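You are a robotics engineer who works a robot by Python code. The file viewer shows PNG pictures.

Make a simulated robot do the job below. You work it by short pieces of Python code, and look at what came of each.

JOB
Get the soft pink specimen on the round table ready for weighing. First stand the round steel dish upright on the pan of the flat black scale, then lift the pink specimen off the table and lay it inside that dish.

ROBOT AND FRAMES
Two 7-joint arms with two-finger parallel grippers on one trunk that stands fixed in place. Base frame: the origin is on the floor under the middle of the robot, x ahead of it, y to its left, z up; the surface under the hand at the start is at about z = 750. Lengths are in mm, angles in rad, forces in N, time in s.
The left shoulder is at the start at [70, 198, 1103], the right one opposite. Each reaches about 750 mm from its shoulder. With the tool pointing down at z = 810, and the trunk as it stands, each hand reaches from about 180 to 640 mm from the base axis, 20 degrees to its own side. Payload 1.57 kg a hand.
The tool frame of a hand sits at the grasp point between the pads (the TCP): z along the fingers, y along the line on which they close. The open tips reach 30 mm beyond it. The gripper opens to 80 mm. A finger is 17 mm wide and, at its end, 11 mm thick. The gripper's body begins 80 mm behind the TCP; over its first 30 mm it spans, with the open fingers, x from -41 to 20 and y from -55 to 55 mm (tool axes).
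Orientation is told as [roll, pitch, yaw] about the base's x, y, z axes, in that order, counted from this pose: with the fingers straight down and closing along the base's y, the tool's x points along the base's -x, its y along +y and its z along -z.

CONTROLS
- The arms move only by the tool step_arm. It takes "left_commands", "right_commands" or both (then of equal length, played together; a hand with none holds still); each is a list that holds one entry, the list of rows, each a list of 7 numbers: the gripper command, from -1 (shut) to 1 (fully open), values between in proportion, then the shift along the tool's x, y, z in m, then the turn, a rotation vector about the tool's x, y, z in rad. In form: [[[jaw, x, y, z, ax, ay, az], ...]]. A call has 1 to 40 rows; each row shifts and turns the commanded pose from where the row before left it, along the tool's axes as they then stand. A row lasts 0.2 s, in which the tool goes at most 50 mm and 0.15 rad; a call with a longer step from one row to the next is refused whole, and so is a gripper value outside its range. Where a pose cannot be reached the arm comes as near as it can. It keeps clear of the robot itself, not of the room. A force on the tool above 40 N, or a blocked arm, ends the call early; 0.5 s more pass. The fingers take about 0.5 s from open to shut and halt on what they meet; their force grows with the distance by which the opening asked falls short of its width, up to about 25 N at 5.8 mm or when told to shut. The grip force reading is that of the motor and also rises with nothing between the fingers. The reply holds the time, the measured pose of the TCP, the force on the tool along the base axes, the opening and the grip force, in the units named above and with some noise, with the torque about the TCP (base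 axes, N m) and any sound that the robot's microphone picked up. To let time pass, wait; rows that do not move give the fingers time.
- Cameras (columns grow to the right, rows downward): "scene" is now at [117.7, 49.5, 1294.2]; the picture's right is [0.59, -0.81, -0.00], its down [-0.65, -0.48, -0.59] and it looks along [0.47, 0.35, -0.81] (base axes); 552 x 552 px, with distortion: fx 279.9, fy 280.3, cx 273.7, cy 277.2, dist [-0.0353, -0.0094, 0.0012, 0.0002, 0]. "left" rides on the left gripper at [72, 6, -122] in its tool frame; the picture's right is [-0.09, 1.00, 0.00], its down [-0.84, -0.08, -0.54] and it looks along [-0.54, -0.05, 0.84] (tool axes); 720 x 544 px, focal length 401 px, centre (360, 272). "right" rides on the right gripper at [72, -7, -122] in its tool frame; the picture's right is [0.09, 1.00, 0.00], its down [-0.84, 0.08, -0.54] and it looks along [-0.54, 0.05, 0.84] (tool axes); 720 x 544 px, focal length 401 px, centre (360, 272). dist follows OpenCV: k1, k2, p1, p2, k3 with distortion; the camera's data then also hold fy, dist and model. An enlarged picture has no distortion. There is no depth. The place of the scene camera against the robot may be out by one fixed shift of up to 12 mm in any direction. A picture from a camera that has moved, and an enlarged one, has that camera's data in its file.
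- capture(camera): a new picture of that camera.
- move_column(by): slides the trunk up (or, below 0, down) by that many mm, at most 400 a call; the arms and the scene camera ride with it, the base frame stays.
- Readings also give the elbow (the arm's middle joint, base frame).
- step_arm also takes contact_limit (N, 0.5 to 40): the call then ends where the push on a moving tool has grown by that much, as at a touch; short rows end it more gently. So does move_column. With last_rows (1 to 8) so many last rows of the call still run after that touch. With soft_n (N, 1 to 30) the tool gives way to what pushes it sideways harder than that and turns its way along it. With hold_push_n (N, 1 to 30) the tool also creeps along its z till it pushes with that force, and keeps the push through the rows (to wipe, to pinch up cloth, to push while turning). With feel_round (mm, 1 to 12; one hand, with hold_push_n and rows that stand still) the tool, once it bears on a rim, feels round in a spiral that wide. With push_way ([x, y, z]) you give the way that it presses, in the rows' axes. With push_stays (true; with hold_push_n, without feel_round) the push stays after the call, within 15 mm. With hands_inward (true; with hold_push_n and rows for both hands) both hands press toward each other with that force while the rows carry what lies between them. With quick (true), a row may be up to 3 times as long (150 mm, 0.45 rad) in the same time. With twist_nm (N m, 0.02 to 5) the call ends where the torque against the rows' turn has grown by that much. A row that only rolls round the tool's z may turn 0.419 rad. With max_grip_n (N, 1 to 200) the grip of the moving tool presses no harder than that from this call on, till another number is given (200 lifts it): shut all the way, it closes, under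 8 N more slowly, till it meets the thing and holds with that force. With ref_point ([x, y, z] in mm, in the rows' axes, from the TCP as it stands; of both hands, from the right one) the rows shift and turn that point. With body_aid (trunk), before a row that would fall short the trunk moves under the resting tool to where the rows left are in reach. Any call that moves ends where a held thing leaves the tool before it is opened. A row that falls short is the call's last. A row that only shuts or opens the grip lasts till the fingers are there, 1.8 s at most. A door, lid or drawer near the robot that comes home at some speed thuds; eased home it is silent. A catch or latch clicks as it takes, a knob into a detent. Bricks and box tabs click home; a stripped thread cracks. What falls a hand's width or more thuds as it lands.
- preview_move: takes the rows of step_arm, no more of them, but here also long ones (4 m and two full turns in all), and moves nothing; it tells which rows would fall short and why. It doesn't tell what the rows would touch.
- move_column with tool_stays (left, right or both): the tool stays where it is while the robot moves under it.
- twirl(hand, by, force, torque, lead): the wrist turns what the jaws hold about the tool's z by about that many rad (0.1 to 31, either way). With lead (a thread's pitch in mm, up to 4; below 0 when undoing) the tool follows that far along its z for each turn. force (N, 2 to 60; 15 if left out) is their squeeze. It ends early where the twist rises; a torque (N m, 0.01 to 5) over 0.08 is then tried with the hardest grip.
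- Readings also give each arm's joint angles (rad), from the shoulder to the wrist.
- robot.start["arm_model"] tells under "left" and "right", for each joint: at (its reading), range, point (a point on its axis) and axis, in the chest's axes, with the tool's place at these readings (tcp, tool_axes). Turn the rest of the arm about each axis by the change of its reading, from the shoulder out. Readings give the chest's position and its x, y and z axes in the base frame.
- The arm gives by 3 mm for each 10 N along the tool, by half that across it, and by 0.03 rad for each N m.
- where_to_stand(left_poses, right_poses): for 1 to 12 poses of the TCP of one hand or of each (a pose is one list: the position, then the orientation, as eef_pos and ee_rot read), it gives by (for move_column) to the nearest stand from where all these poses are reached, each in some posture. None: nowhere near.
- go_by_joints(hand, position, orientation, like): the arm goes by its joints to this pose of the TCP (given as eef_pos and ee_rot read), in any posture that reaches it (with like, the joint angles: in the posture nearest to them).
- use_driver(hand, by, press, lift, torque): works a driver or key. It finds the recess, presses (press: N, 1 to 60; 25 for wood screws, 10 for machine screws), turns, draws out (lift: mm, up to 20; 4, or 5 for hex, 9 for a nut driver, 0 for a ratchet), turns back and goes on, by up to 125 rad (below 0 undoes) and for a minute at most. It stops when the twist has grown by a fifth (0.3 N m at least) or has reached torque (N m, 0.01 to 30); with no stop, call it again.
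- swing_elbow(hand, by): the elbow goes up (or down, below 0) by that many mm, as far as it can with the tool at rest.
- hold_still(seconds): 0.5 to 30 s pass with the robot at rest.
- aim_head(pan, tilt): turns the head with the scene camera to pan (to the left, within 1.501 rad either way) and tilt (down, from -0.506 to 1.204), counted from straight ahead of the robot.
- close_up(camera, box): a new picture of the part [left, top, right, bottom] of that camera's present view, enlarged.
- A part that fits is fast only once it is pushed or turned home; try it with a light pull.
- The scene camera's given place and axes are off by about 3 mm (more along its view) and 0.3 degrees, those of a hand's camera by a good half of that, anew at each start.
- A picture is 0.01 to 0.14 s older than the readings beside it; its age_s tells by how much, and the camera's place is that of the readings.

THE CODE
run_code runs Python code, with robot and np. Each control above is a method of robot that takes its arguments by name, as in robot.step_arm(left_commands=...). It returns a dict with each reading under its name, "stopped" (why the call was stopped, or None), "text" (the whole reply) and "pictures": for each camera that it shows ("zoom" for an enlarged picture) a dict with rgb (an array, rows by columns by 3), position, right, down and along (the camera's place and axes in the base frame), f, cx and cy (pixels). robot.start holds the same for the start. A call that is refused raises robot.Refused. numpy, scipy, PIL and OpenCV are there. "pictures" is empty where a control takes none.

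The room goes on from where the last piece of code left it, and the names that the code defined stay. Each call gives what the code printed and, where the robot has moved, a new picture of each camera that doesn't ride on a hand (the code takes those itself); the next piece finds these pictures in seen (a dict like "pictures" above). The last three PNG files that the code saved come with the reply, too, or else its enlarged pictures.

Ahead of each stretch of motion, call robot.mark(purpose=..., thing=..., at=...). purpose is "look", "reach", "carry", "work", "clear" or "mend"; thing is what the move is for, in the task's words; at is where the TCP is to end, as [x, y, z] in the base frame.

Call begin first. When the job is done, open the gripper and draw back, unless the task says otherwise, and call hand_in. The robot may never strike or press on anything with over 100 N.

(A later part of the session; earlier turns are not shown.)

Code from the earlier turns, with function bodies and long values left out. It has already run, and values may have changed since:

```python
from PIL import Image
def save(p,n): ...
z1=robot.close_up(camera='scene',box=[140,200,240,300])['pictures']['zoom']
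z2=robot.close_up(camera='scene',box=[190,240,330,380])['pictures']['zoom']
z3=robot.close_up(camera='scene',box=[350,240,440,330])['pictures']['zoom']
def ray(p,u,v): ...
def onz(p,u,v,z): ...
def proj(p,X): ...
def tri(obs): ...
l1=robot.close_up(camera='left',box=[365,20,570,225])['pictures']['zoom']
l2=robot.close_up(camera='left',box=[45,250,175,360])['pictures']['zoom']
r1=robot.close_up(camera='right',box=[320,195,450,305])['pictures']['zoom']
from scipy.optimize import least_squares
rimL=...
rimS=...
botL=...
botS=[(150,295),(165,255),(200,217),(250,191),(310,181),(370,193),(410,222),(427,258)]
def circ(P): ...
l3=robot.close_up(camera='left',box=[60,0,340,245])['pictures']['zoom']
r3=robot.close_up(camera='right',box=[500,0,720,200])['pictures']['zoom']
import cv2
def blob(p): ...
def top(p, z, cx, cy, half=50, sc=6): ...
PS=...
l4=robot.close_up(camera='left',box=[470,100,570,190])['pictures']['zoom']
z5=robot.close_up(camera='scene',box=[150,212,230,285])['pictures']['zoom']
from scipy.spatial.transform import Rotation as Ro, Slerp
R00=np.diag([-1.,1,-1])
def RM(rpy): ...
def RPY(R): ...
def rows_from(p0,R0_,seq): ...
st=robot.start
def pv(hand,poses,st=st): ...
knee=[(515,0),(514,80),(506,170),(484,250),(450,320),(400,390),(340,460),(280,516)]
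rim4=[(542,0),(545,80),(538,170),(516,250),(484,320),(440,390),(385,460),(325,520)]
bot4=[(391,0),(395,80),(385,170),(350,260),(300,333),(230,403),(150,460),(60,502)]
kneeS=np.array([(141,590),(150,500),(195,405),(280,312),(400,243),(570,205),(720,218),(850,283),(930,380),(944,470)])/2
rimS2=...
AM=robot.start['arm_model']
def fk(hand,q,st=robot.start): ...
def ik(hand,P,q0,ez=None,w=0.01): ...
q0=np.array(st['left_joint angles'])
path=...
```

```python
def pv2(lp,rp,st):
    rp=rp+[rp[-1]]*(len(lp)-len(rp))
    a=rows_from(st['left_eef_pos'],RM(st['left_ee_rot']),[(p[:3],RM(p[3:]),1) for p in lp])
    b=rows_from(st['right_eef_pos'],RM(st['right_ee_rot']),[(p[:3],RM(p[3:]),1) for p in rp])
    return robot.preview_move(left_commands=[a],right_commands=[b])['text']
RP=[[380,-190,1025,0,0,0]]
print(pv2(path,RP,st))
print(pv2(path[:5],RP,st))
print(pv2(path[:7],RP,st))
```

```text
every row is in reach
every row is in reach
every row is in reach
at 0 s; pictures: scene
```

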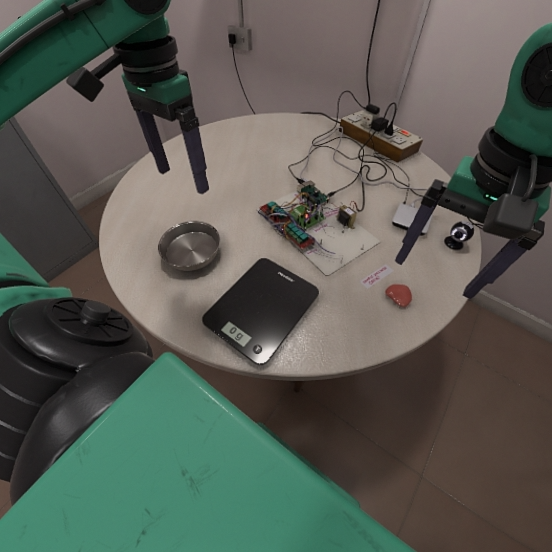

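```python
from scipy.interpolate import BSpline
def jaw(mm): return float(np.clip(mm/40-1,-1,1))
def curve(p0,R0_,via,rpy,j0,j1,vmax=35,n=None,rspan=(0,1),jspan=(0,1)):
    C=np.array([p0]+list(via),float);k=min(2,len(C)-1)
    t=np.r_[np.zeros(k),np.linspace(0,1,len(C)-k+1),np.ones(k)]
    X=BSpline(t,C,k)(np.linspace(0,1,600));s=np.r_[0,np.cumsum(np.linalg.norm(np.diff(X,axis=0),axis=1))]
    R1=RM(rpy);ang=np.linalg.norm(Ro.from_matrix(R0_.T@R1).as_rotvec())
    if n is None: n=int(max(2,np.ceil(1.35*s[-1]/vmax),np.ceil(1.35*ang/(rspan[1]-rspan[0])/0.1)))
    tt=np.linspace(0,1,1001);v=np.clip(np.minimum(tt,1-tt)/0.25,0,1);u=np.cumsum(v);u/=u[-1]
    sl=Slerp([0,1],Ro.from_matrix([R0_,R1]));seq=[]
    for i in range(1,n+1):
        f=np.interp(i/n,tt,u);p=np.array([np.interp(f*s[-1],s,X[:,a]) for a in range(3)])
        fr=np.clip((f-rspan[0])/(rspan[1]-rspan[0]),0,1);fj=np.clip((f-jspan[0])/(jspan[1]-jspan[0]),0,1)
        seq.append((p,sl(fr).as_matrix(),j0+(j1-j0)*fj))
    return seq
def plan(hand,st,via,rpy,j0,j1,**k):
    p,R=st[hand+'_eef_pos'],RM(st[hand+'_ee_rot'])
    return rows_from(p,R,curve(p,R,via,rpy,j0,j1,**k))
G=np.array([372.5,426.4,790.7]);tz=RM([.3,0,0])[:,2];PRE=G-45*tz
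a=plan('left',st,[G-110*tz,PRE],[.3,0,0],1,jaw(30),n=9)
b=plan('right',st,[[380,-190,1025]],[0,0,0],1,1,n=9)
t=robot.preview_move(left_commands=[a],right_commands=[b])['text'];print(t)
assert 'every row' in t
robot.mark(purpose='reach',thing='round steel dish',at=G.tolist())
st=robot.step_arm(left_commands=[a],right_commands=[b]);print(st['text'])
L1=robot.capture(camera='left')['pictures']['left']
def overlay(p,curves,name):
    im=p['rgb'].copy()
    for X in curves:
        for u,v in proj(p,X):
            if abs(u)<3000 and abs(v)<3000: cv2.circle(im,(int(round(u)),int(round(v))),1,(0,255,0),-1)
    Image.fromarray(im).save(name)
def ring(c,r,z,n=48):
    a=np.linspace(0,2*np.pi,n,endpoint=False);return np.c_[c[0]+r*np.cos(a),c[1]+r*np.sin(a),np.full(n,z)]
overlay(L1,[ring((372.5,503.8),77.3,782),ring((372.5,503.8),65,752),np.array([[372.5,503.8,752]])],'L1.png')
```

```text
every row is in reach
time: 3.0
left_eef_pos: [373.5, 415.9, 834.9]
left_ee_rot: [0.305, -0.002, 0.003]
left_force: [0.2, -0.2, -0.2]
left_torque: [0.01, 0.0, 0.01]
left_gripper_width: 28.9
left_gripper_force: 0.0
left_joint angles: [0.148, 1.571, -0.447, 2.178, 1.148, -1.511, 0.668]
left_elbow: [97.2, 449.2, 1094.6]
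right_eef_pos: [378.8, -191.0, 1026.5]
right_ee_rot: [-0.001, 0.001, 0.001]
right_force: [0.5, -0.3, -0.5]
right_torque: [0.03, -0.01, 0.03]
right_gripper_width: 79.9
right_gripper_force: 0.1
right_joint angles: [1.817, 1.07, -1.426, 1.82, -1.36, 1.888, -2.347]
right_elbow: [207.9, -404.6, 1140.0]
left joints allow a turn about the tool's z of: [3.665, -2.618]
right joints allow a turn about the tool's z of: [5.411, -0.524]
trunk travel left (down, up): [-676.0, 264.0]
chest position: [2.0, 1.3, 1102.8]
chest axes: [[1.0, 0.0, -0.002], [0.0, 1.0, -0.0004], [0.002, 0.0004, 1.0]]
head pan, tilt: [0.635, 0.937]
at 3 s; pictures: scene, L1.png
```

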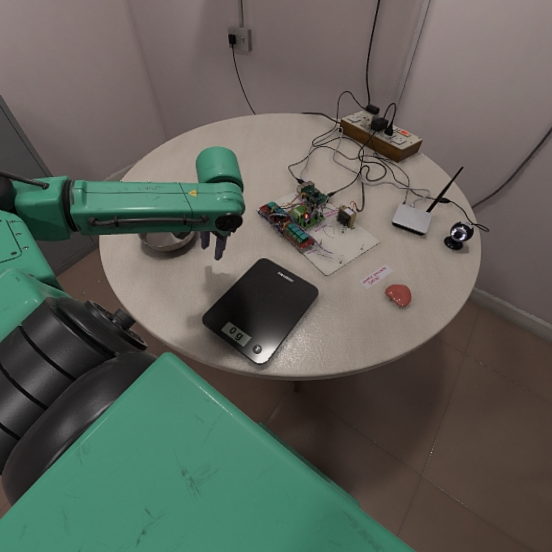

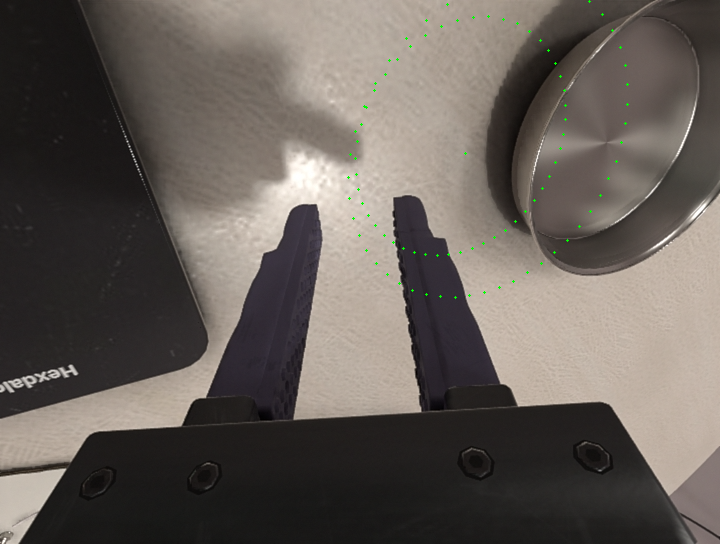

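```python
L2=robot.capture(camera='left')['pictures']['left']
print('diff',np.abs(cv2.GaussianBlur(L2['rgb'],(5,5),0).astype(int)-cv2.GaussianBlur(L1['rgb'],(5,5),0)).max())
print(onz(L1,608,143,752))
l5=robot.close_up(camera='left',box=[420,0,720,300])['pictures']['zoom'];save(l5,'l5.png')
z6=robot.close_up(camera='scene',box=[120,180,240,300])['pictures']['zoom'];save(z6,'z6.png')
print('scale edge',onz(L1,79,0,766.3),onz(L1,206,340,766.3),onz(L1,180,373,766.3),onz(L1,0,416,766.3))
```

```text
diff 17
[383.92698981 604.99936306 752.        ]
scale edge [288.84301238 343.77659077 766.3       ] [443.46535263 341.1907962  766.3       ] [461.37119255 321.82474232 766.3       ] [457.19781983 234.78724407 766.3       ]
at 3 s; pictures: l5.png, z6.png
```

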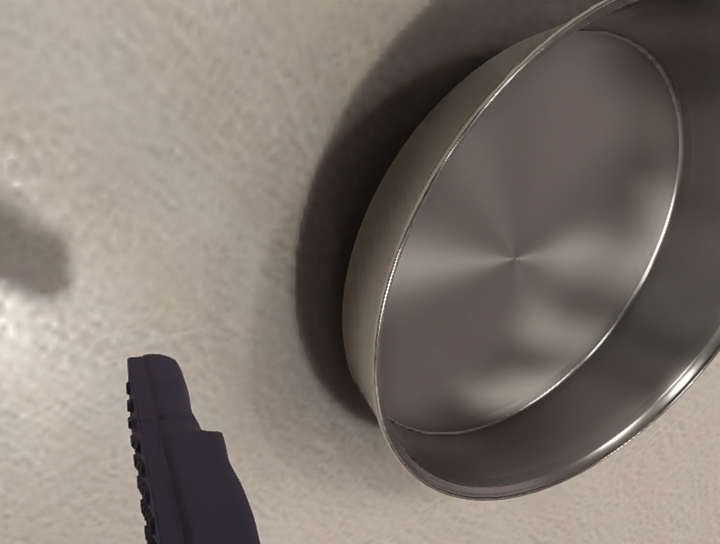

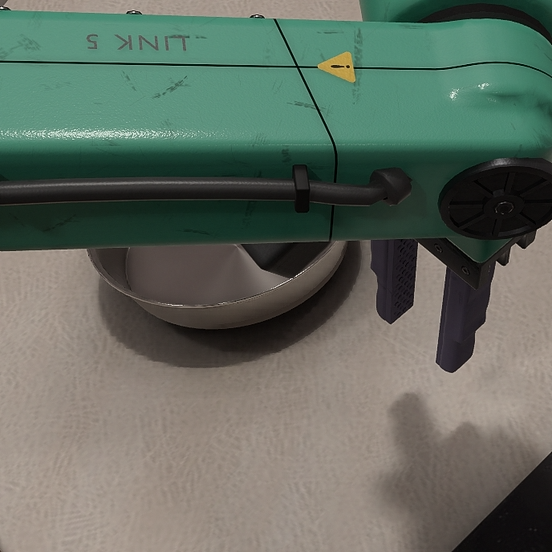

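```python
rim5=[(605,0),(560,30),(500,85),(445,160),(405,240),(383,310),(376,380),(385,435),(415,477),(470,499),(540,492),(610,460),(680,403),(719,356)]
bot5=[(585,30),(630,41),(665,75),(682,135),(675,200),(645,275),(590,355),(520,412),(445,433),(390,419)]
for z in (750,752,754,780,782,784,786):
    print(z,circ(np.array([onz(l5,u,v,z) for u,v in rim5])),circ(np.array([onz(l5,u,v,z) for u,v in bot5])),onz(l5,515,259,z).round(1))
rim6=[(88,252),(105,280),(140,299),(190,307),(250,297),(300,274),(335,244)]
print(circ(np.array([onz(z6,u,v,782) for u,v in rim6])))
P6=np.array([onz(z6,u,v,782) for u,v in rim6])[:,:2]
print(least_squares(lambda c:np.linalg.norm(P6-c,axis=1)-77.3,[390,605]).x)
path2=[[384,514,834,.3,0,0],[384,527.6,790.7,.3,0,0],[384,520,845,.3,0,0],[367,182,845,.3,0,0]]+path[3:]
print(pv('left',path2,st))
```

```text
750 (array([399.8, 649.6]), np.float64(96.2), 0.56) (array([384.6, 606.7]), np.float64(67.8), 0.33) [384.5 606.3 750. ]
752 (array([398.8, 646.9]), np.float64(95.2), 0.56) (array([383.8, 604.6]), np.float64(67.1), 0.33) [383.7 604.1 752. ]
754 (array([397.8, 644.3]), np.float64(94.3), 0.55) (array([382.9, 602.4]), np.float64(66.5), 0.33) [382.9 601.9 754. ]
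780 (array([385.1, 610.3]), np.float64(81.9), 0.48) (array([372.2, 573.8]), np.float64(57.8), 0.28) [372.1 573.5 780. ]
782 (array([384.1, 607.7]), np.float64(81.0), 0.47) (array([371.3, 571.6]), np.float64(57.1), 0.28) [371.3 571.3 782. ]
784 (array([383.2, 605.1]), np.float64(80.0), 0.47) (array([370.5, 569.4]), np.float64(56.4), 0.28) [370.4 569.1 784. ]
786 (array([382.2, 602.5]), np.float64(79.1), 0.46) (array([369.7, 567.3]), np.float64(55.7), 0.27) [369.6 566.9 786. ]
(array([390.3, 601.4]), np.float64(76.8), 0.27)
[390.79431296 601.78609266]
every row is in reach
at 3 s; pictures: scene
```

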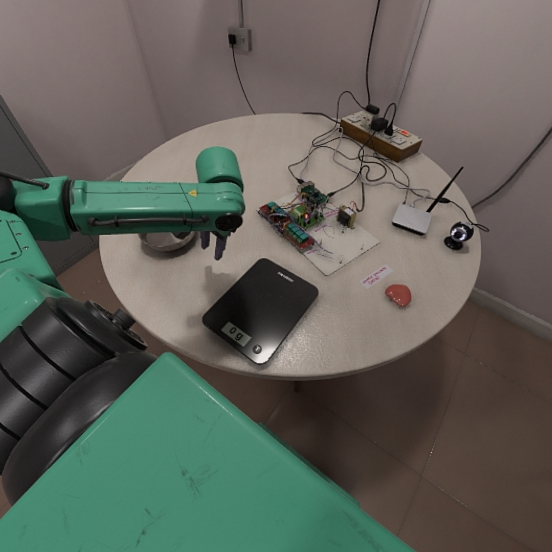

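```python
def adj(p,dt,dr):
    q=dict(p);R=Ro.from_rotvec(dr).as_matrix();q['position']=p['position']+dt
    for k in('right','down','along'): q[k]=R@p[k]
    return q
pts=[([('L',l2,472,178),('R',r1,538,161),('S',z3,105,298)],750),([('L',l2,574,194),('R',r1,637,205),('S',z3,59,255)],750),
([('L',l3,360,373),('R',r3,422,274)],None),([('L',l3,474,308),('R',r3,640,210)],None),
([('L',l3,257,95),('S',z2,243,382)],766.6),([('L',l3,406,79),('S',z2,155,320)],766.6),([('L',l3,389,6),('S',z2,123,354)],766.6),([('L',l3,234,22),('S',z2,213,419)],766.6)]
def res(x):
    E={k:(x[6*i:6*i+3],x[6*i+3:6*i+6]/1000) for i,k in enumerate('LRSM')}
    zf,rf,zr,rr=x[24:28];c1=x[28:30];c2=x[30:32];out=[]
    for k,(dt,dr) in E.items(): out+=list(dt/(8 if k=='S' else 2))+list(dr/0.005)
    for i,(obs,z) in enumerate(pts):
        X=x[32+3*i:35+3*i]
        for k,p,u,v in obs: out+=list((onz(adj(p,*E[k]),u,v,X[2])-X)[:2]/0.4)
        if z: out.append((X[2]-z)/0.7)
    for k,p,uv,z,r,c in [('L',l1,rimL,zr,rr,c1),('S',z1,rimS,zr,rr,c1),('L',l1,botL,zf,rf,c1),('S',z1,botS,zf,rf,c1),('M',l5,rim5,zr,rr,c2),('M',l5,bot5,zf,rf,c2),('S',z6,rim6,zr,rr,c2)]:
        q=adj(p,*E[k]);out+=[(np.linalg.norm(onz(q,u,v,z)[:2]-c)-r)/0.6 for u,v in uv]
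    for k,p,u,v,c in [('L',l1,340,277,c1),('S',z1,290,280,c1),('M',l5,515,259,c2)]:
        out+=list((onz(adj(p,*E[k]),u,v,zf)[:2]-c)/0.4)
    return np.array(out)
x0=np.r_[np.zeros(24),755,65,785,77,372,503,383,600,np.concatenate([tri([o[1:] for o in obs])[0] for obs,z in pts])]
s=least_squares(res,x0);sd=np.sqrt(np.diag(np.linalg.inv(s.jac.T@s.jac)))
print(s.cost,len(s.fun));print(s.x[:24].reshape(4,6).round(1));print(s.x[24:32].round(1),sd[24:32].round(1))
X=s.x;q=adj(z5,X[12:15],X[15:18]/1000);q2=adj(l5,X[18:21],X[21:24]/1000)
for z in (750,752,754,756,758): print(z,'outer r',np.linalg.norm(onz(q,265,428.5,z)[:2]-X[28:30]).round(1),np.linalg.norm(onz(q2,343,300,z)[:2]-X[30:32]).round(1))
q3=adj(l4,X[0:3],X[3:6]/1000)
for z in (782,784,786,788,790): print(z,'knee',np.mean([np.linalg.norm(onz(q3,u,v,z)[:2]-X[28:30]) for u,v in knee]).round(1),circ(np.array([onz(q,u,v,z) for u,v in kneeS])))
```

```text
29.595978410499615 157
[[-0.6 -0.3 -0.7 -2.5 -0.1  0.3]
 [-0.  -0.9  0.5 -3.  -1.3  2.6]
 [-5.6  5.8 -1.7 -3.7  0.2 -0.7]
 [ 1.   0.8 -2.5 -1.4  5.7 -0.9]]
[759.   63.8 789.2  75.4 369.7 500.7 379.5 593.8] [1.  0.3 1.  0.3 1.5 1.5 1.6 1.8]
750 outer r 57.8 58.7
752 outer r 59.3 60.2
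754 outer r 60.8 61.6
756 outer r 62.3 63.0
758 outer r 63.8 64.5
782 knee 74.1 (array([372. , 505.1]), np.float64(71.5), 0.75)
784 knee 73.2 (array([370.9, 503.4]), np.float64(71.3), 0.75)
786 knee 72.2 (array([369.9, 501.6]), np.float64(71.0), 0.75)
788 knee 71.3 (array([368.9, 499.9]), np.float64(70.7), 0.74)
790 knee 70.4 (array([367.9, 498.1]), np.float64(70.4), 0.74)
at 3 s; pictures: none, as the robot has not moved
```

```python
G=np.array([379.5,518.6,794.7]);PRE=G-45*tz
robot.mark(purpose='reach',thing='round steel dish',at=G.tolist())
st=robot.step_arm(left_commands=[plan('left',st,[[378,475,848],PRE],[.3,0,0],jaw(30),jaw(30),n=5)]);print(st['text'][:420])
L3=robot.capture(camera='left')['pictures']['left']
overlay(L3,[ring((379.5,593.8),75.4,789.2),ring((379.5,593.8),63.8,759),np.array([[379.5,593.8,759]])],'L3.png')
l6=robot.close_up(camera='left',box=[280,0,720,332])['pictures']['zoom'];save(l6,'l6.png')
```

```text
time: 5.1
left_eef_pos: [375.9, 502.3, 837.9]
left_ee_rot: [0.3, 0.0, 0.001]
left_force: [0.6, 0.1, 0.1]
left_torque: [0.0, -0.01, 0.02]
left_gripper_width: 28.9
left_gripper_force: 0.1
left_joint angles: [0.154, 1.716, -0.506, 1.941, 1.283, -1.302, 0.419]
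left_elbow: [90.0, 449.8, 1130.1]
right_eef_pos: [378.7, -190.9, 1026.5]
right_ee_rot: [-0.001, 0.001, 0.001]
right_force: [0.2, -0.3, 0.2]
right_torque: [0.02, -0
at 5 s; pictures: scene, L3.png, l6.png
```

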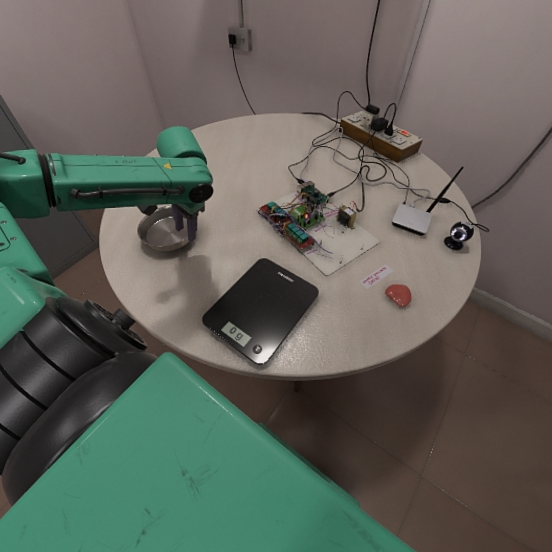

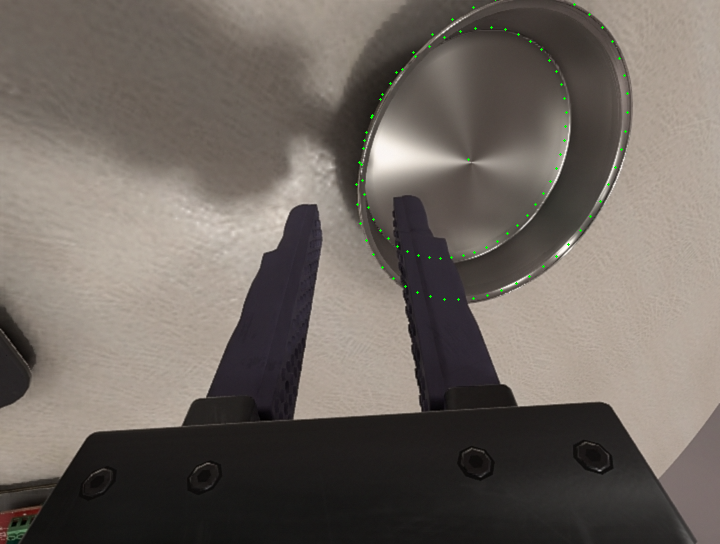

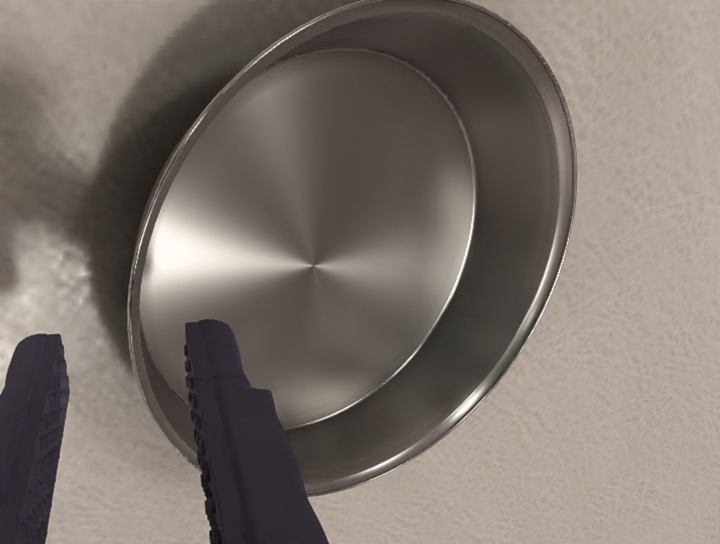

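```python
rim7=[(365,0),(300,29),(230,83),(170,160),(135,250),(127,320),(137,385),(170,445),(330,495),(400,469),(480,403),(545,310),(576,200),(568,115),(530,42),(470,3)]
for z in (788,790,792): print(z,circ(np.array([onz(l6,u,v,z) for u,v in rim7])),onz(l6,314,266,z-30.2))
G=np.array([380,519,795.])
a=plan('left',st,[G-22*tz,G],[.3,0,0],jaw(30),jaw(30),n=4)
st=robot.step_arm(left_commands=[a]);print(st['stopped'],st['text'][:260])
L4=robot.capture(camera='left')['pictures']['left']
overlay(L4,[ring((380,594.5),75.4,789.2),ring((380,594.5),63.8,759),np.array([[380,594.5,759]])],'L4.png')
```

```text
788 (array([383.1, 597. ]), np.float64(78.0), 0.31) [382.56432812 597.018738   757.8       ]
790 (array([382.2, 595.6]), np.float64(77.1), 0.31) [381.78971979 595.79947583 759.8       ]
792 (array([381.3, 594.1]), np.float64(76.1), 0.3) [381.01511146 594.58021365 761.8       ]
None time: 6.4
left_eef_pos: [380.9, 519.9, 794.8]
left_ee_rot: [0.299, 0.001, 0.003]
left_force: [0.3, -0.2, -0.8]
left_torque: [0.0, 0.01, 0.0]
left_gripper_width: 28.9
left_gripper_force: 0.0
left_joint angles: [0.113, 1.548, -0.501, 1.806, 1.15, -1.293, 0.365]
at 6 s; pictures: scene, L4.png
```

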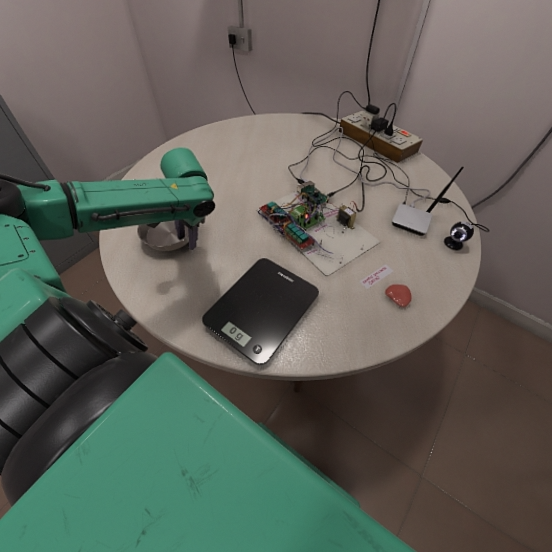

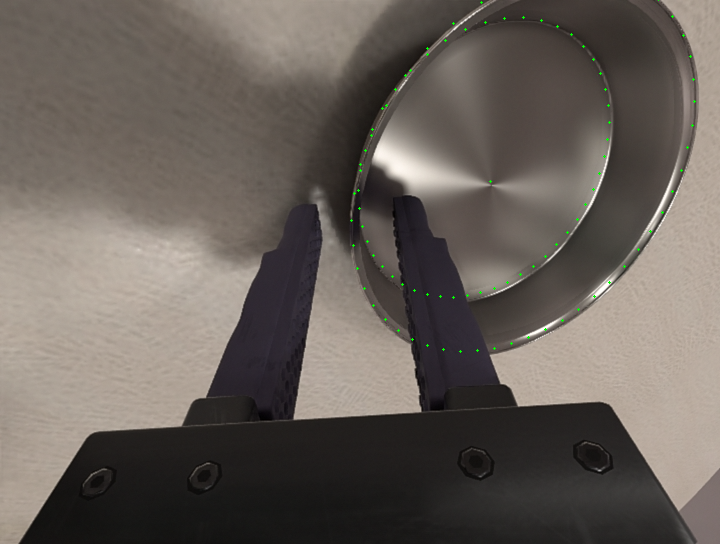

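```python
def brief(st):
    print(st['stopped']);print('\n'.join(l for l in st['text'].split('\n') if not l.startswith(('right','chest a','head','trunk'))))
st=robot.step_arm(left_commands=[[[-1,0,0,0,0,0,0]]]);brief(st)
L5=robot.capture(camera='left')['pictures']['left']
overlay(L5,[ring((380,594.5),75.4,789.2),ring((380,594.5),63.8,759),np.array([[380,594.5,759]])],'L5.png')
```

```text
None
time: 6.9
left_eef_pos: [381.1, 519.2, 795.8]
left_ee_rot: [0.313, 0.001, -0.002]
left_force: [-0.5, 0.1, 3.3]
left_mean force: [-0.78, 0.82, 1.29]
left_torque: [0.51, -0.03, 0.11]
left_gripper_width: 4.4
left_gripper_force: 24.5
left_joint angles: [0.115, 1.543, -0.501, 1.808, 1.133, -1.302, 0.367]
left_elbow: [96.9, 448.2, 1089.0]
left joints allow a turn about the tool's z of: [3.316, -2.618]
chest position: [0.9, 0.4, 1103.3]
at 7 s; pictures: scene, L5.png
```

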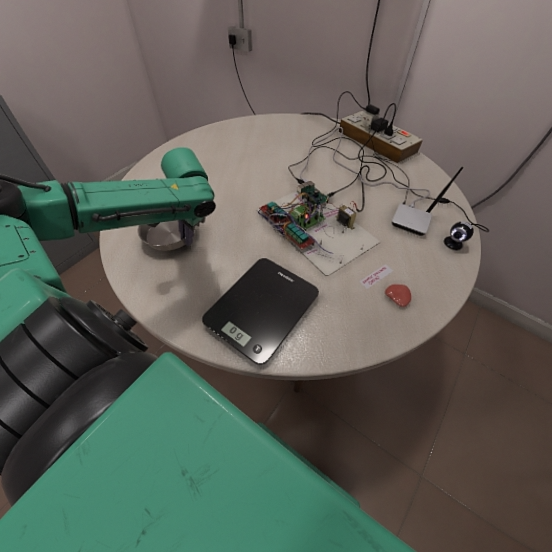

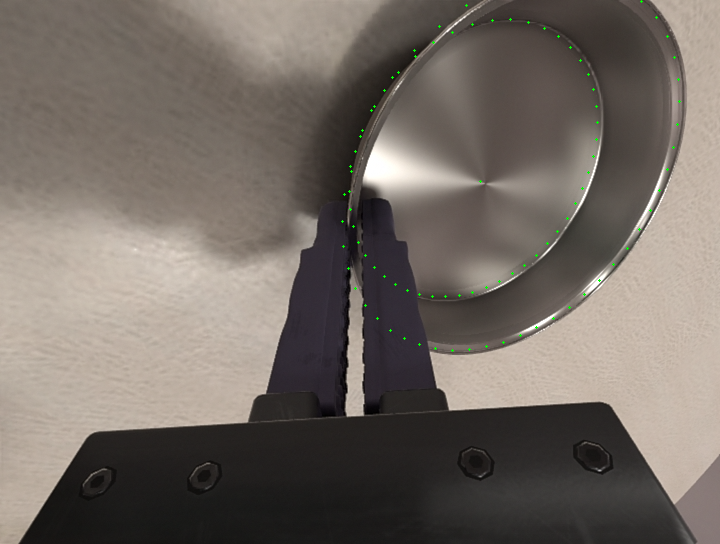

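```python
a=plan('left',st,[[381,519,880],[369,230,885],[367,183,852]],[.37,0,0],-1,-1,vmax=38,rspan=(0,.25))
t=robot.preview_move(left_commands=[a])['text'];print(len(a),t)
for r in (.37,.45,.5): print(r,pv('left',[[381,519,870,.37,0,0],[367,183,852,.37,0,0],[367,181,811,r,0,0]],st))
assert 'every row' in t
robot.mark(purpose='carry',thing='round steel dish',at=[367,183,811])
st=robot.step_arm(left_commands=[a]);brief(st)
L6=robot.capture(camera='left')['pictures']['left'];save(L6,'L6.png')
l7=robot.close_up(camera='left',box=[220,0,720,378])['pictures']['zoom'];save(l7,'l7.png')
```

```text
14 every row is in reach
0.37 every row is in reach
0.45 every row is in reach
0.5 every row is in reach
None
time: 10.8
left_eef_pos: [364.5, 184.8, 855.8]
left_ee_rot: [0.353, 0.0, 0.0]
left_force: [0.0, 0.2, -2.5]
left_torque: [-0.23, 0.0, -0.01]
left_gripper_width: 4.3
left_gripper_force: 25.7
left_joint angles: [1.21, 0.92, -1.431, 2.351, 1.248, -1.963, 1.396]
left_elbow: [233.2, 379.8, 1044.5]
left joints allow a turn about the tool's z of: [4.363, -1.571]
chest position: [3.2, -0.4, 1103.5]
at 11 s; pictures: scene, L6.png, l7.png
```

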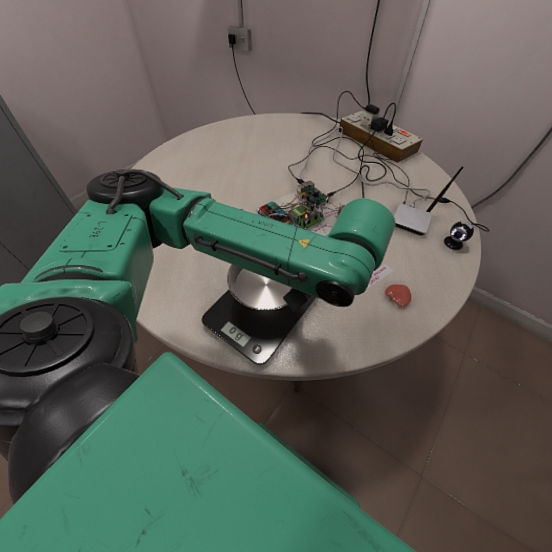

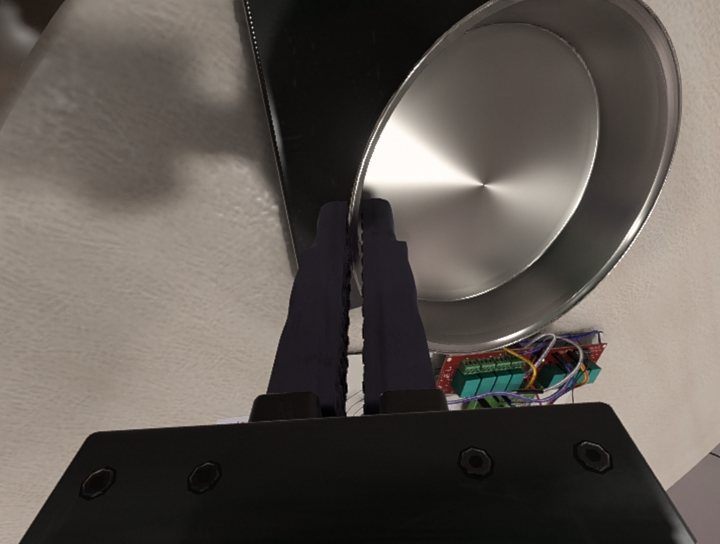

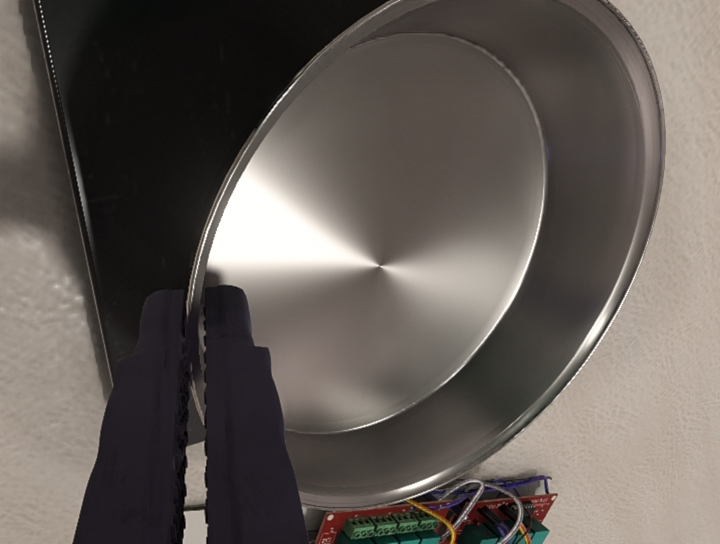

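```python
rim8=[(388,0),(340,34),(280,97),(230,170),(200,232),(188,290),(340,507),(420,494),(500,453),(570,388),(630,290),(665,160),(655,65),(612,0)]
bot8=[(350,47),(415,33),(480,49),(528,100),(547,180),(535,260),(495,337),(420,402),(325,433)]
bot7=[(280,60),(340,48),(400,62),(450,103),(476,190),(462,280),(415,355),(350,407),(290,429)]
def fitdish(p,rim,bot,cen,x0,free=False,prm=(76,64,30.2)):
    def f(x):
        rr,rf,h=(prm[0],x[5],x[6]) if free else prm
        n=Ro.from_rotvec([x[3],x[4],0]).apply([0,0,1]);out=[]
        def hit(u,v,c):
            o,d=ray(p,u,v);return o+d*((c-o)@n)/(d@n)-c
        out+=[np.linalg.norm(hit(u,v,x[:3]+h*n))-rr for u,v in rim]
        out+=[np.linalg.norm(hit(u,v,x[:3]))-rf for u,v in bot]
        out+=list(2*hit(*cen,x[:3]));return out
    s=least_squares(f,list(x0)+[0,0]+([64,30] if free else []));return s.x.round(3),round(s.cost,2)
np.set_printoptions(suppress=True)
for fr in (False,True):
    print(fitdish(l6,rim7,bot7,(314,266),[381,595,760],fr))
    print(fitdish(l7,rim8,bot8,(379,266),[365,260,820],fr))
print('scale edge',onz(L6,243,0,766.3),onz(L6,296,262,766.3))
```

```text
(array([381.183, 594.645, 761.595,   0.01 ,  -0.007]), np.float64(3.57))
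(array([366.639, 262.307, 822.04 ,   0.032,  -0.009]), np.float64(7.27))
(array([381.273, 594.595, 761.575,   0.008,  -0.005,  64.631,  29.977]), np.float64(1.84))
(array([367.065, 262.722, 821.004,   0.034,  -0.01 ,  65.082,  30.688]), np.float64(4.94))
scale edge [284.86490864 175.86377107 766.3       ] [413.80772825 175.05616315 766.3       ]
at 11 s; pictures: none, as the robot has not moved
```

```python
p,R=np.array(st['left_eef_pos']),RM(st['left_ee_rot'])
seq=[]
for i in range(1,8):
    f=i/7;seq.append((p+(np.array([367.5,183,820])-p)*f,RM([.353-.023*f,0,0]),-1))
for z in (817.5,816,814.8,813.6,812.4,811.2,810,808.8,807.6): seq.append((np.array([367.5,183,z]),RM([.33,0,0]),-1))
st=robot.step_arm(left_commands=[rows_from(p,R,seq)],contact_limit=2.0);brief(st)
L7=robot.capture(camera='left')['pictures']['left'];save(L7,'L7.png')
z7=robot.close_up(camera='scene',box=[190,240,330,380])['pictures']['zoom'];save(z7,'z7.png')
```

```text
stopped in row 13 (left hand): the force on the tool changed by as much as was asked; the commanded pose now lies on the row's line, as far along as the tool got
time: 14.0
left_eef_pos: [369.9, 181.2, 814.3]
left_ee_rot: [0.336, 0.004, -0.003]
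left_force: [-0.8, 0.0, -2.4]
left_torque: [-0.12, -0.03, -0.01]
left_gripper_width: 4.3
left_gripper_force: 24.8
left_joint angles: [1.271, 0.904, -1.635, 2.279, 1.176, -1.796, 1.396]
left_elbow: [238.4, 377.7, 1049.8]
left joints allow a turn about the tool's z of: [4.363, -1.745]
chest position: [3.1, -0.5, 1103.2]
stopped in row 13 (left hand): the force on the tool changed by as much as was asked; the commanded pose now lies on the row's line, as far along as the tool got
at 14 s; pictures: scene, L7.png, z7.png
```

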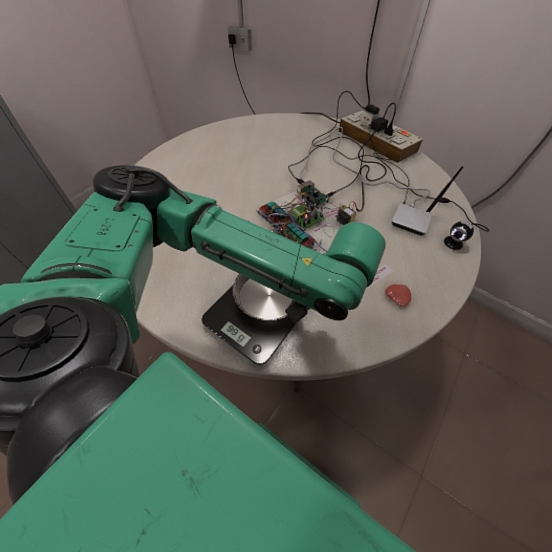

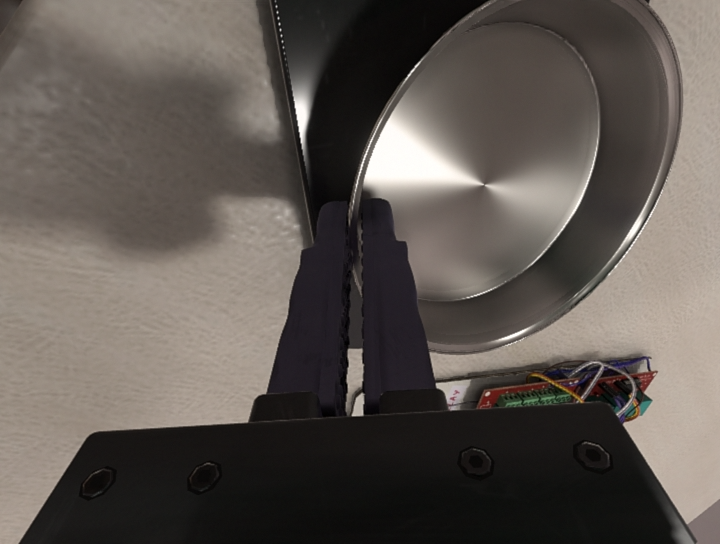

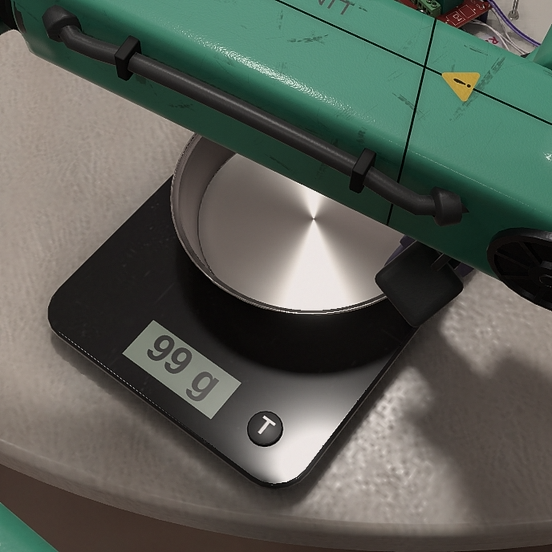

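```python
p,R=np.array(st['left_eef_pos']),RM(st['left_ee_rot'])
UP=p-48*R[:,2]
a=[[jaw(28),0,0,0,0,0,0]]+plan('left',st,[UP],[.3,0,0],jaw(28),jaw(28),n=3)
t=robot.preview_move(left_commands=[a])['text'];print(t);assert 'every row' in t
for pit in (0,-.05,-.1): print(pit,pv('left',[[*UP,.3,0,0],[552,28,835,0,pit,-.19],[556+30*pit,27,782,0,pit,-.19]],st))
robot.mark(purpose='clear',thing='round steel dish',at=UP.tolist())
st=robot.step_arm(left_commands=[a]);brief(st)
L8=robot.capture(camera='left')['pictures']['left'];save(L8,'L8.png')
z8=robot.close_up(camera='scene',box=[350,240,440,330])['pictures']['zoom'];save(z8,'z8.png')
def spec(p,z=758):
    c=blob(p);P=np.array([onz(p,u,v,z) for u,v in c])[:,:2];M=cv2.moments(P.astype(np.float32))
    return np.array([M['m10']/M['m00'],M['m01']/M['m00']]).round(1),round(M['m00']),P
print(spec(z8)[:2],spec(z3)[:2])
```

```text
every row is in reach
0 every row is in reach
-0.05 every row is in reach
-0.1 every row is in reach
None
time: 15.7
left_eef_pos: [370.9, 166.6, 859.5]
left_ee_rot: [0.298, -0.003, 0.004]
left_force: [0.5, -0.3, 0.0]
left_torque: [-0.01, 0.0, 0.03]
left_gripper_width: 28.3
left_gripper_force: 0.1
left_joint angles: [1.384, 0.892, -1.567, 2.325, 1.342, -1.841, 1.435]
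left_elbow: [245.0, 377.2, 1067.6]
left joints allow a turn about the tool's z of: [4.363, -1.571]
chest position: [3.3, -0.3, 1102.7]
(array([565.7,  21.5]), 2568) (array([565.9,  21.4]), 2537)
at 16 s; pictures: scene, L8.png, z8.png
```

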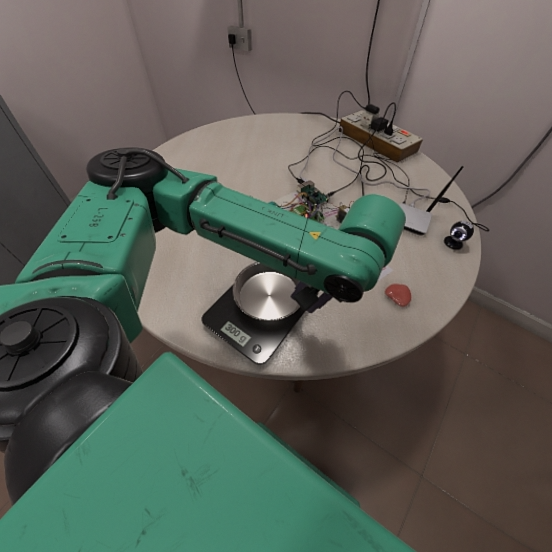

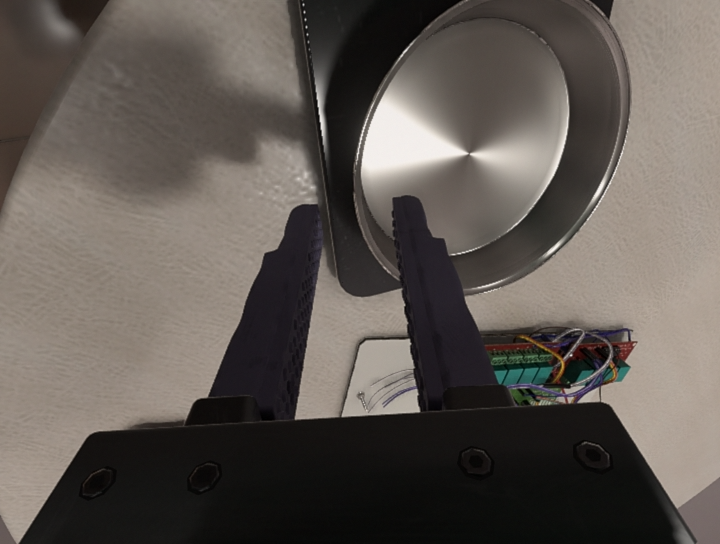

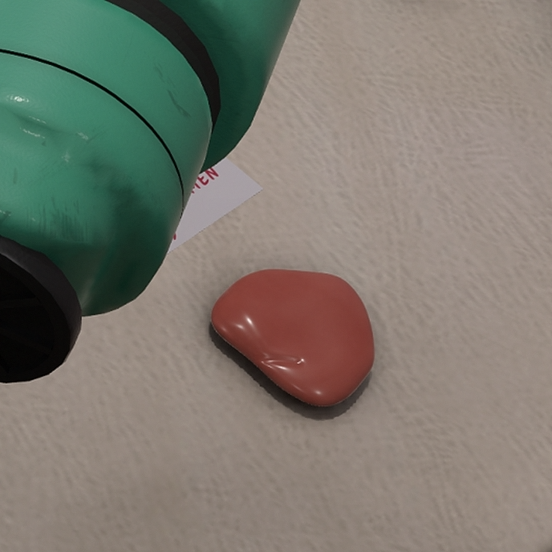

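```python
OS=[0,-.05,-.19];sz=RM(OS)[:,2]
GS=np.array([556.5,27,752])-30*sz
a=plan('left',st,[[440,70,885],GS-95*sz,GS-42*sz],OS,jaw(28),jaw(77),vmax=40,jspan=(.15,.8))
t=robot.preview_move(left_commands=[a])['text'];print(len(a),t);assert 'every row' in t
robot.mark(purpose='reach',thing='pink specimen',at=GS.tolist())
st=robot.step_arm(left_commands=[a]);brief(st)
L9=robot.capture(camera='left')['pictures']['left']
overlay(L9,[np.c_[PS[::15],np.full(len(PS[::15]),758)]],'L9.png')
l8=robot.close_up(camera='left',box=[220,70,560,327])['pictures']['zoom'];save(l8,'l8.png')
for z in (754,756,758,760,762): print(z,spec(l8,z)[:2],spec(r1,z)[:2],spec(l2,z)[:2])
```

```text
10 every row is in reach
None
time: 18.1
left_eef_pos: [550.1, 26.0, 823.4]
left_ee_rot: [-0.006, -0.048, -0.194]
left_force: [0.1, -0.1, 0.3]
left_torque: [0.0, 0.01, 0.02]
left_gripper_width: 74.9
left_gripper_force: 0.1
left_joint angles: [1.356, 0.218, -1.496, 1.229, 1.33, -1.489, 0.817]
left_elbow: [316.5, 225.4, 1051.1]
left joints allow a turn about the tool's z of: [3.84, -2.269]
chest position: [3.0, 0.1, 1102.1]
754 (array([572.7,  27.1]), 1482) (array([560.3,  26.9]), 2579) (array([562.3,  22.9]), 2685)
756 (array([571.7,  27.4]), 1451) (array([559.2,  26.8]), 2553) (array([560.9,  24.8]), 2660)
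758 (array([570.6,  27.6]), 1420) (array([558.1,  26.7]), 2527) (array([559.5,  26.6]), 2635)
760 (array([569.6,  27.8]), 1389) (array([557. ,  26.6]), 2500) (array([558.1,  28.5]), 2609)
762 (array([568.6,  28.1]), 1359) (array([555.9,  26.6]), 2475) (array([556.7,  30.3]), 2584)
at 18 s; pictures: scene, L9.png, l8.png
```

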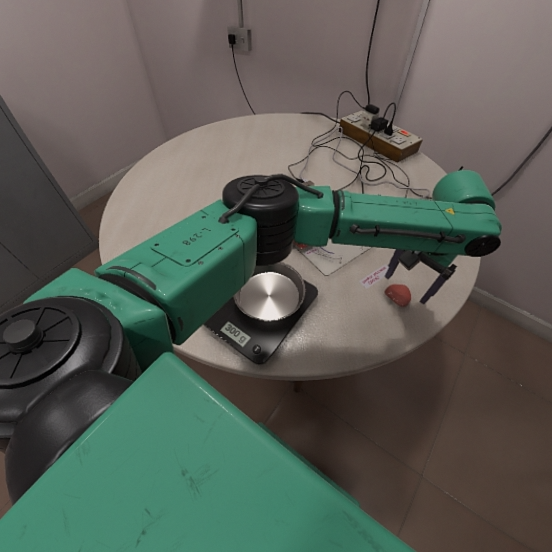

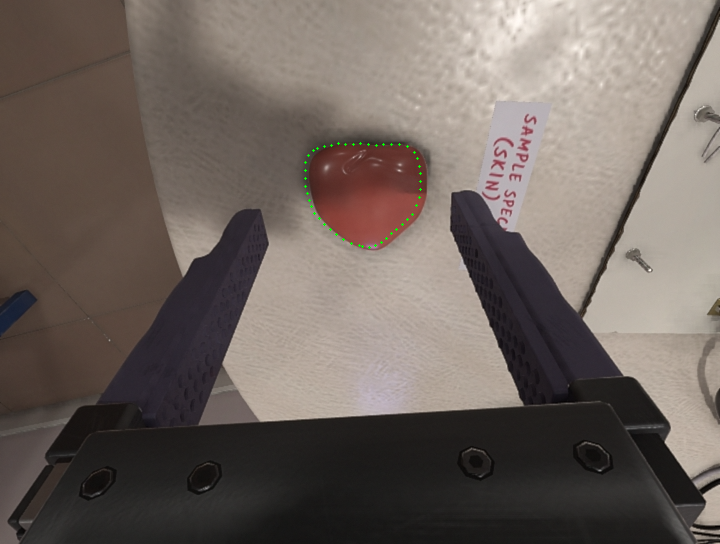

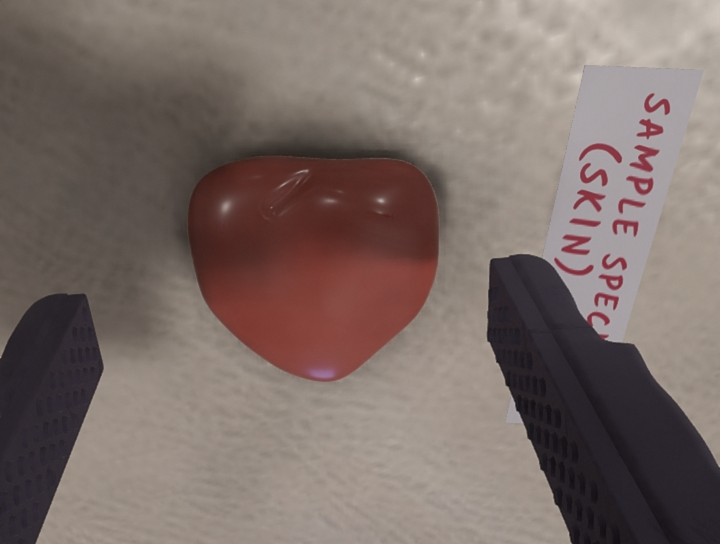

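```python
print(tri([(l8,584,65),(l2,472,178),(r1,538,161)]),onz(l8,584,65,750),onz(l8,703,70,750),onz(l8,506,421,750),onz(r1,356,472,750))
GS=np.array([557,27.8,752.6])-30*sz
p,R=np.array(st['left_eef_pos']),RM(st['left_ee_rot'])
seq=[(GS-d*sz+(p-(GS-41*sz))*w,RM(OS),jaw(77)) for d,w in ((33,.6),(20,.2),(10,0),(4,0),(1.5,0),(0,0))]
st=robot.step_arm(left_commands=[rows_from(p,R,seq)]);brief(st)
L10=robot.capture(camera='left')['pictures']['left'];save(L10,'L10.png')
z9=robot.close_up(camera='scene',box=[350,240,440,330])['pictures']['zoom'];save(z9,'z9.png')
```

```text
(array([533.9,  94.4, 751.2]), [1.5, 0.2, 1.6]) [535.10473779  96.08357177 750.        ] [543.34293464 120.51254079 750.        ] [623.60265985  66.60765564 750.        ] [620.66839235  63.73541651 750.        ]
None
time: 19.5
left_eef_pos: [558.8, 28.5, 784.0]
left_ee_rot: [0.002, -0.052, -0.186]
left_force: [0.5, 0.9, 0.3]
left_torque: [0.02, 0.0, -0.04]
left_gripper_width: 74.9
left_gripper_force: 0.0
left_joint angles: [1.292, 0.164, -1.527, 1.103, 1.285, -1.407, 0.768]
left_elbow: [312.6, 212.4, 1035.4]
left joints allow a turn about the tool's z of: [3.665, -2.269]
chest position: [3.1, -0.1, 1102.1]
at 20 s; pictures: scene, L10.png, z9.png
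```

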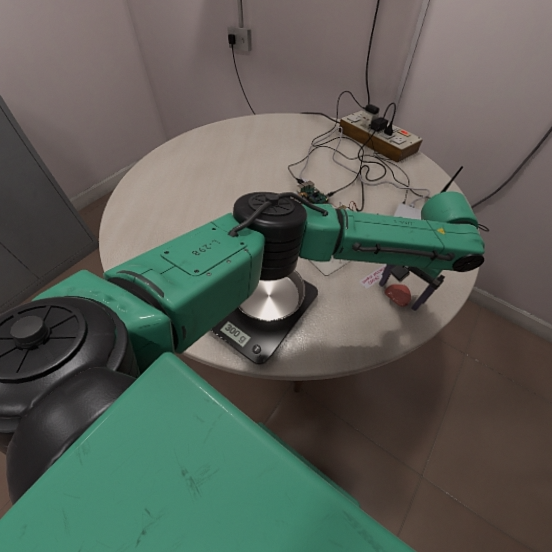

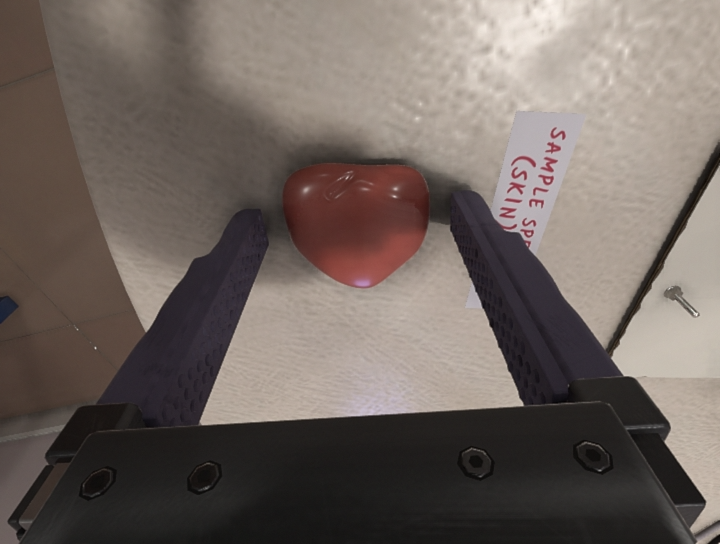

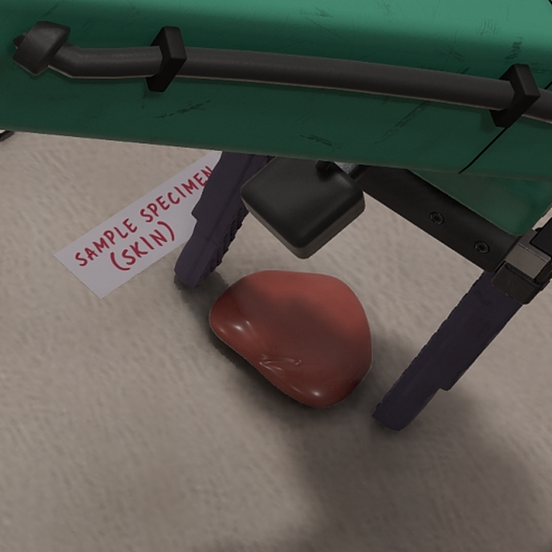

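```python
st=robot.step_arm(left_commands=[[[-1,0.002,0,0.0013,0,0,0]]+[[-1,0,0,0,0,0,0]]*3],max_grip_n=4);brief(st)
L11=robot.capture(camera='left')['pictures']['left'];save(L11,'L11.png')
z10=robot.close_up(camera='scene',box=[350,240,440,330])['pictures']['zoom'];save(z10,'z10.png')
z11=robot.close_up(camera='scene',box=[190,240,330,380])['pictures']['zoom'];save(z11,'z11.png')
print('dish',onz(L8,469,154,777.5))
```

```text
None
time: 20.8
left_eef_pos: [556.0, 29.1, 781.5]
left_ee_rot: [0.003, -0.057, -0.187]
left_force: [-0.5, -0.4, -0.3]
left_mean force: [-0.31, 0.1, -0.1]
left_torque: [-0.03, -0.03, -0.04]
left_gripper_width: 59.3
left_gripper_force: 0.4
left_joint angles: [1.285, 0.178, -1.531, 1.131, 1.276, -1.403, 0.782]
left_elbow: [311.4, 215.6, 1032.8]
left joints allow a turn about the tool's z of: [3.665, -2.269]
chest position: [3.1, -0.2, 1102.1]
dish [371.54095462 257.60405492 777.5       ]
at 21 s; pictures: scene, L11.png, z10.png, z11.png
```

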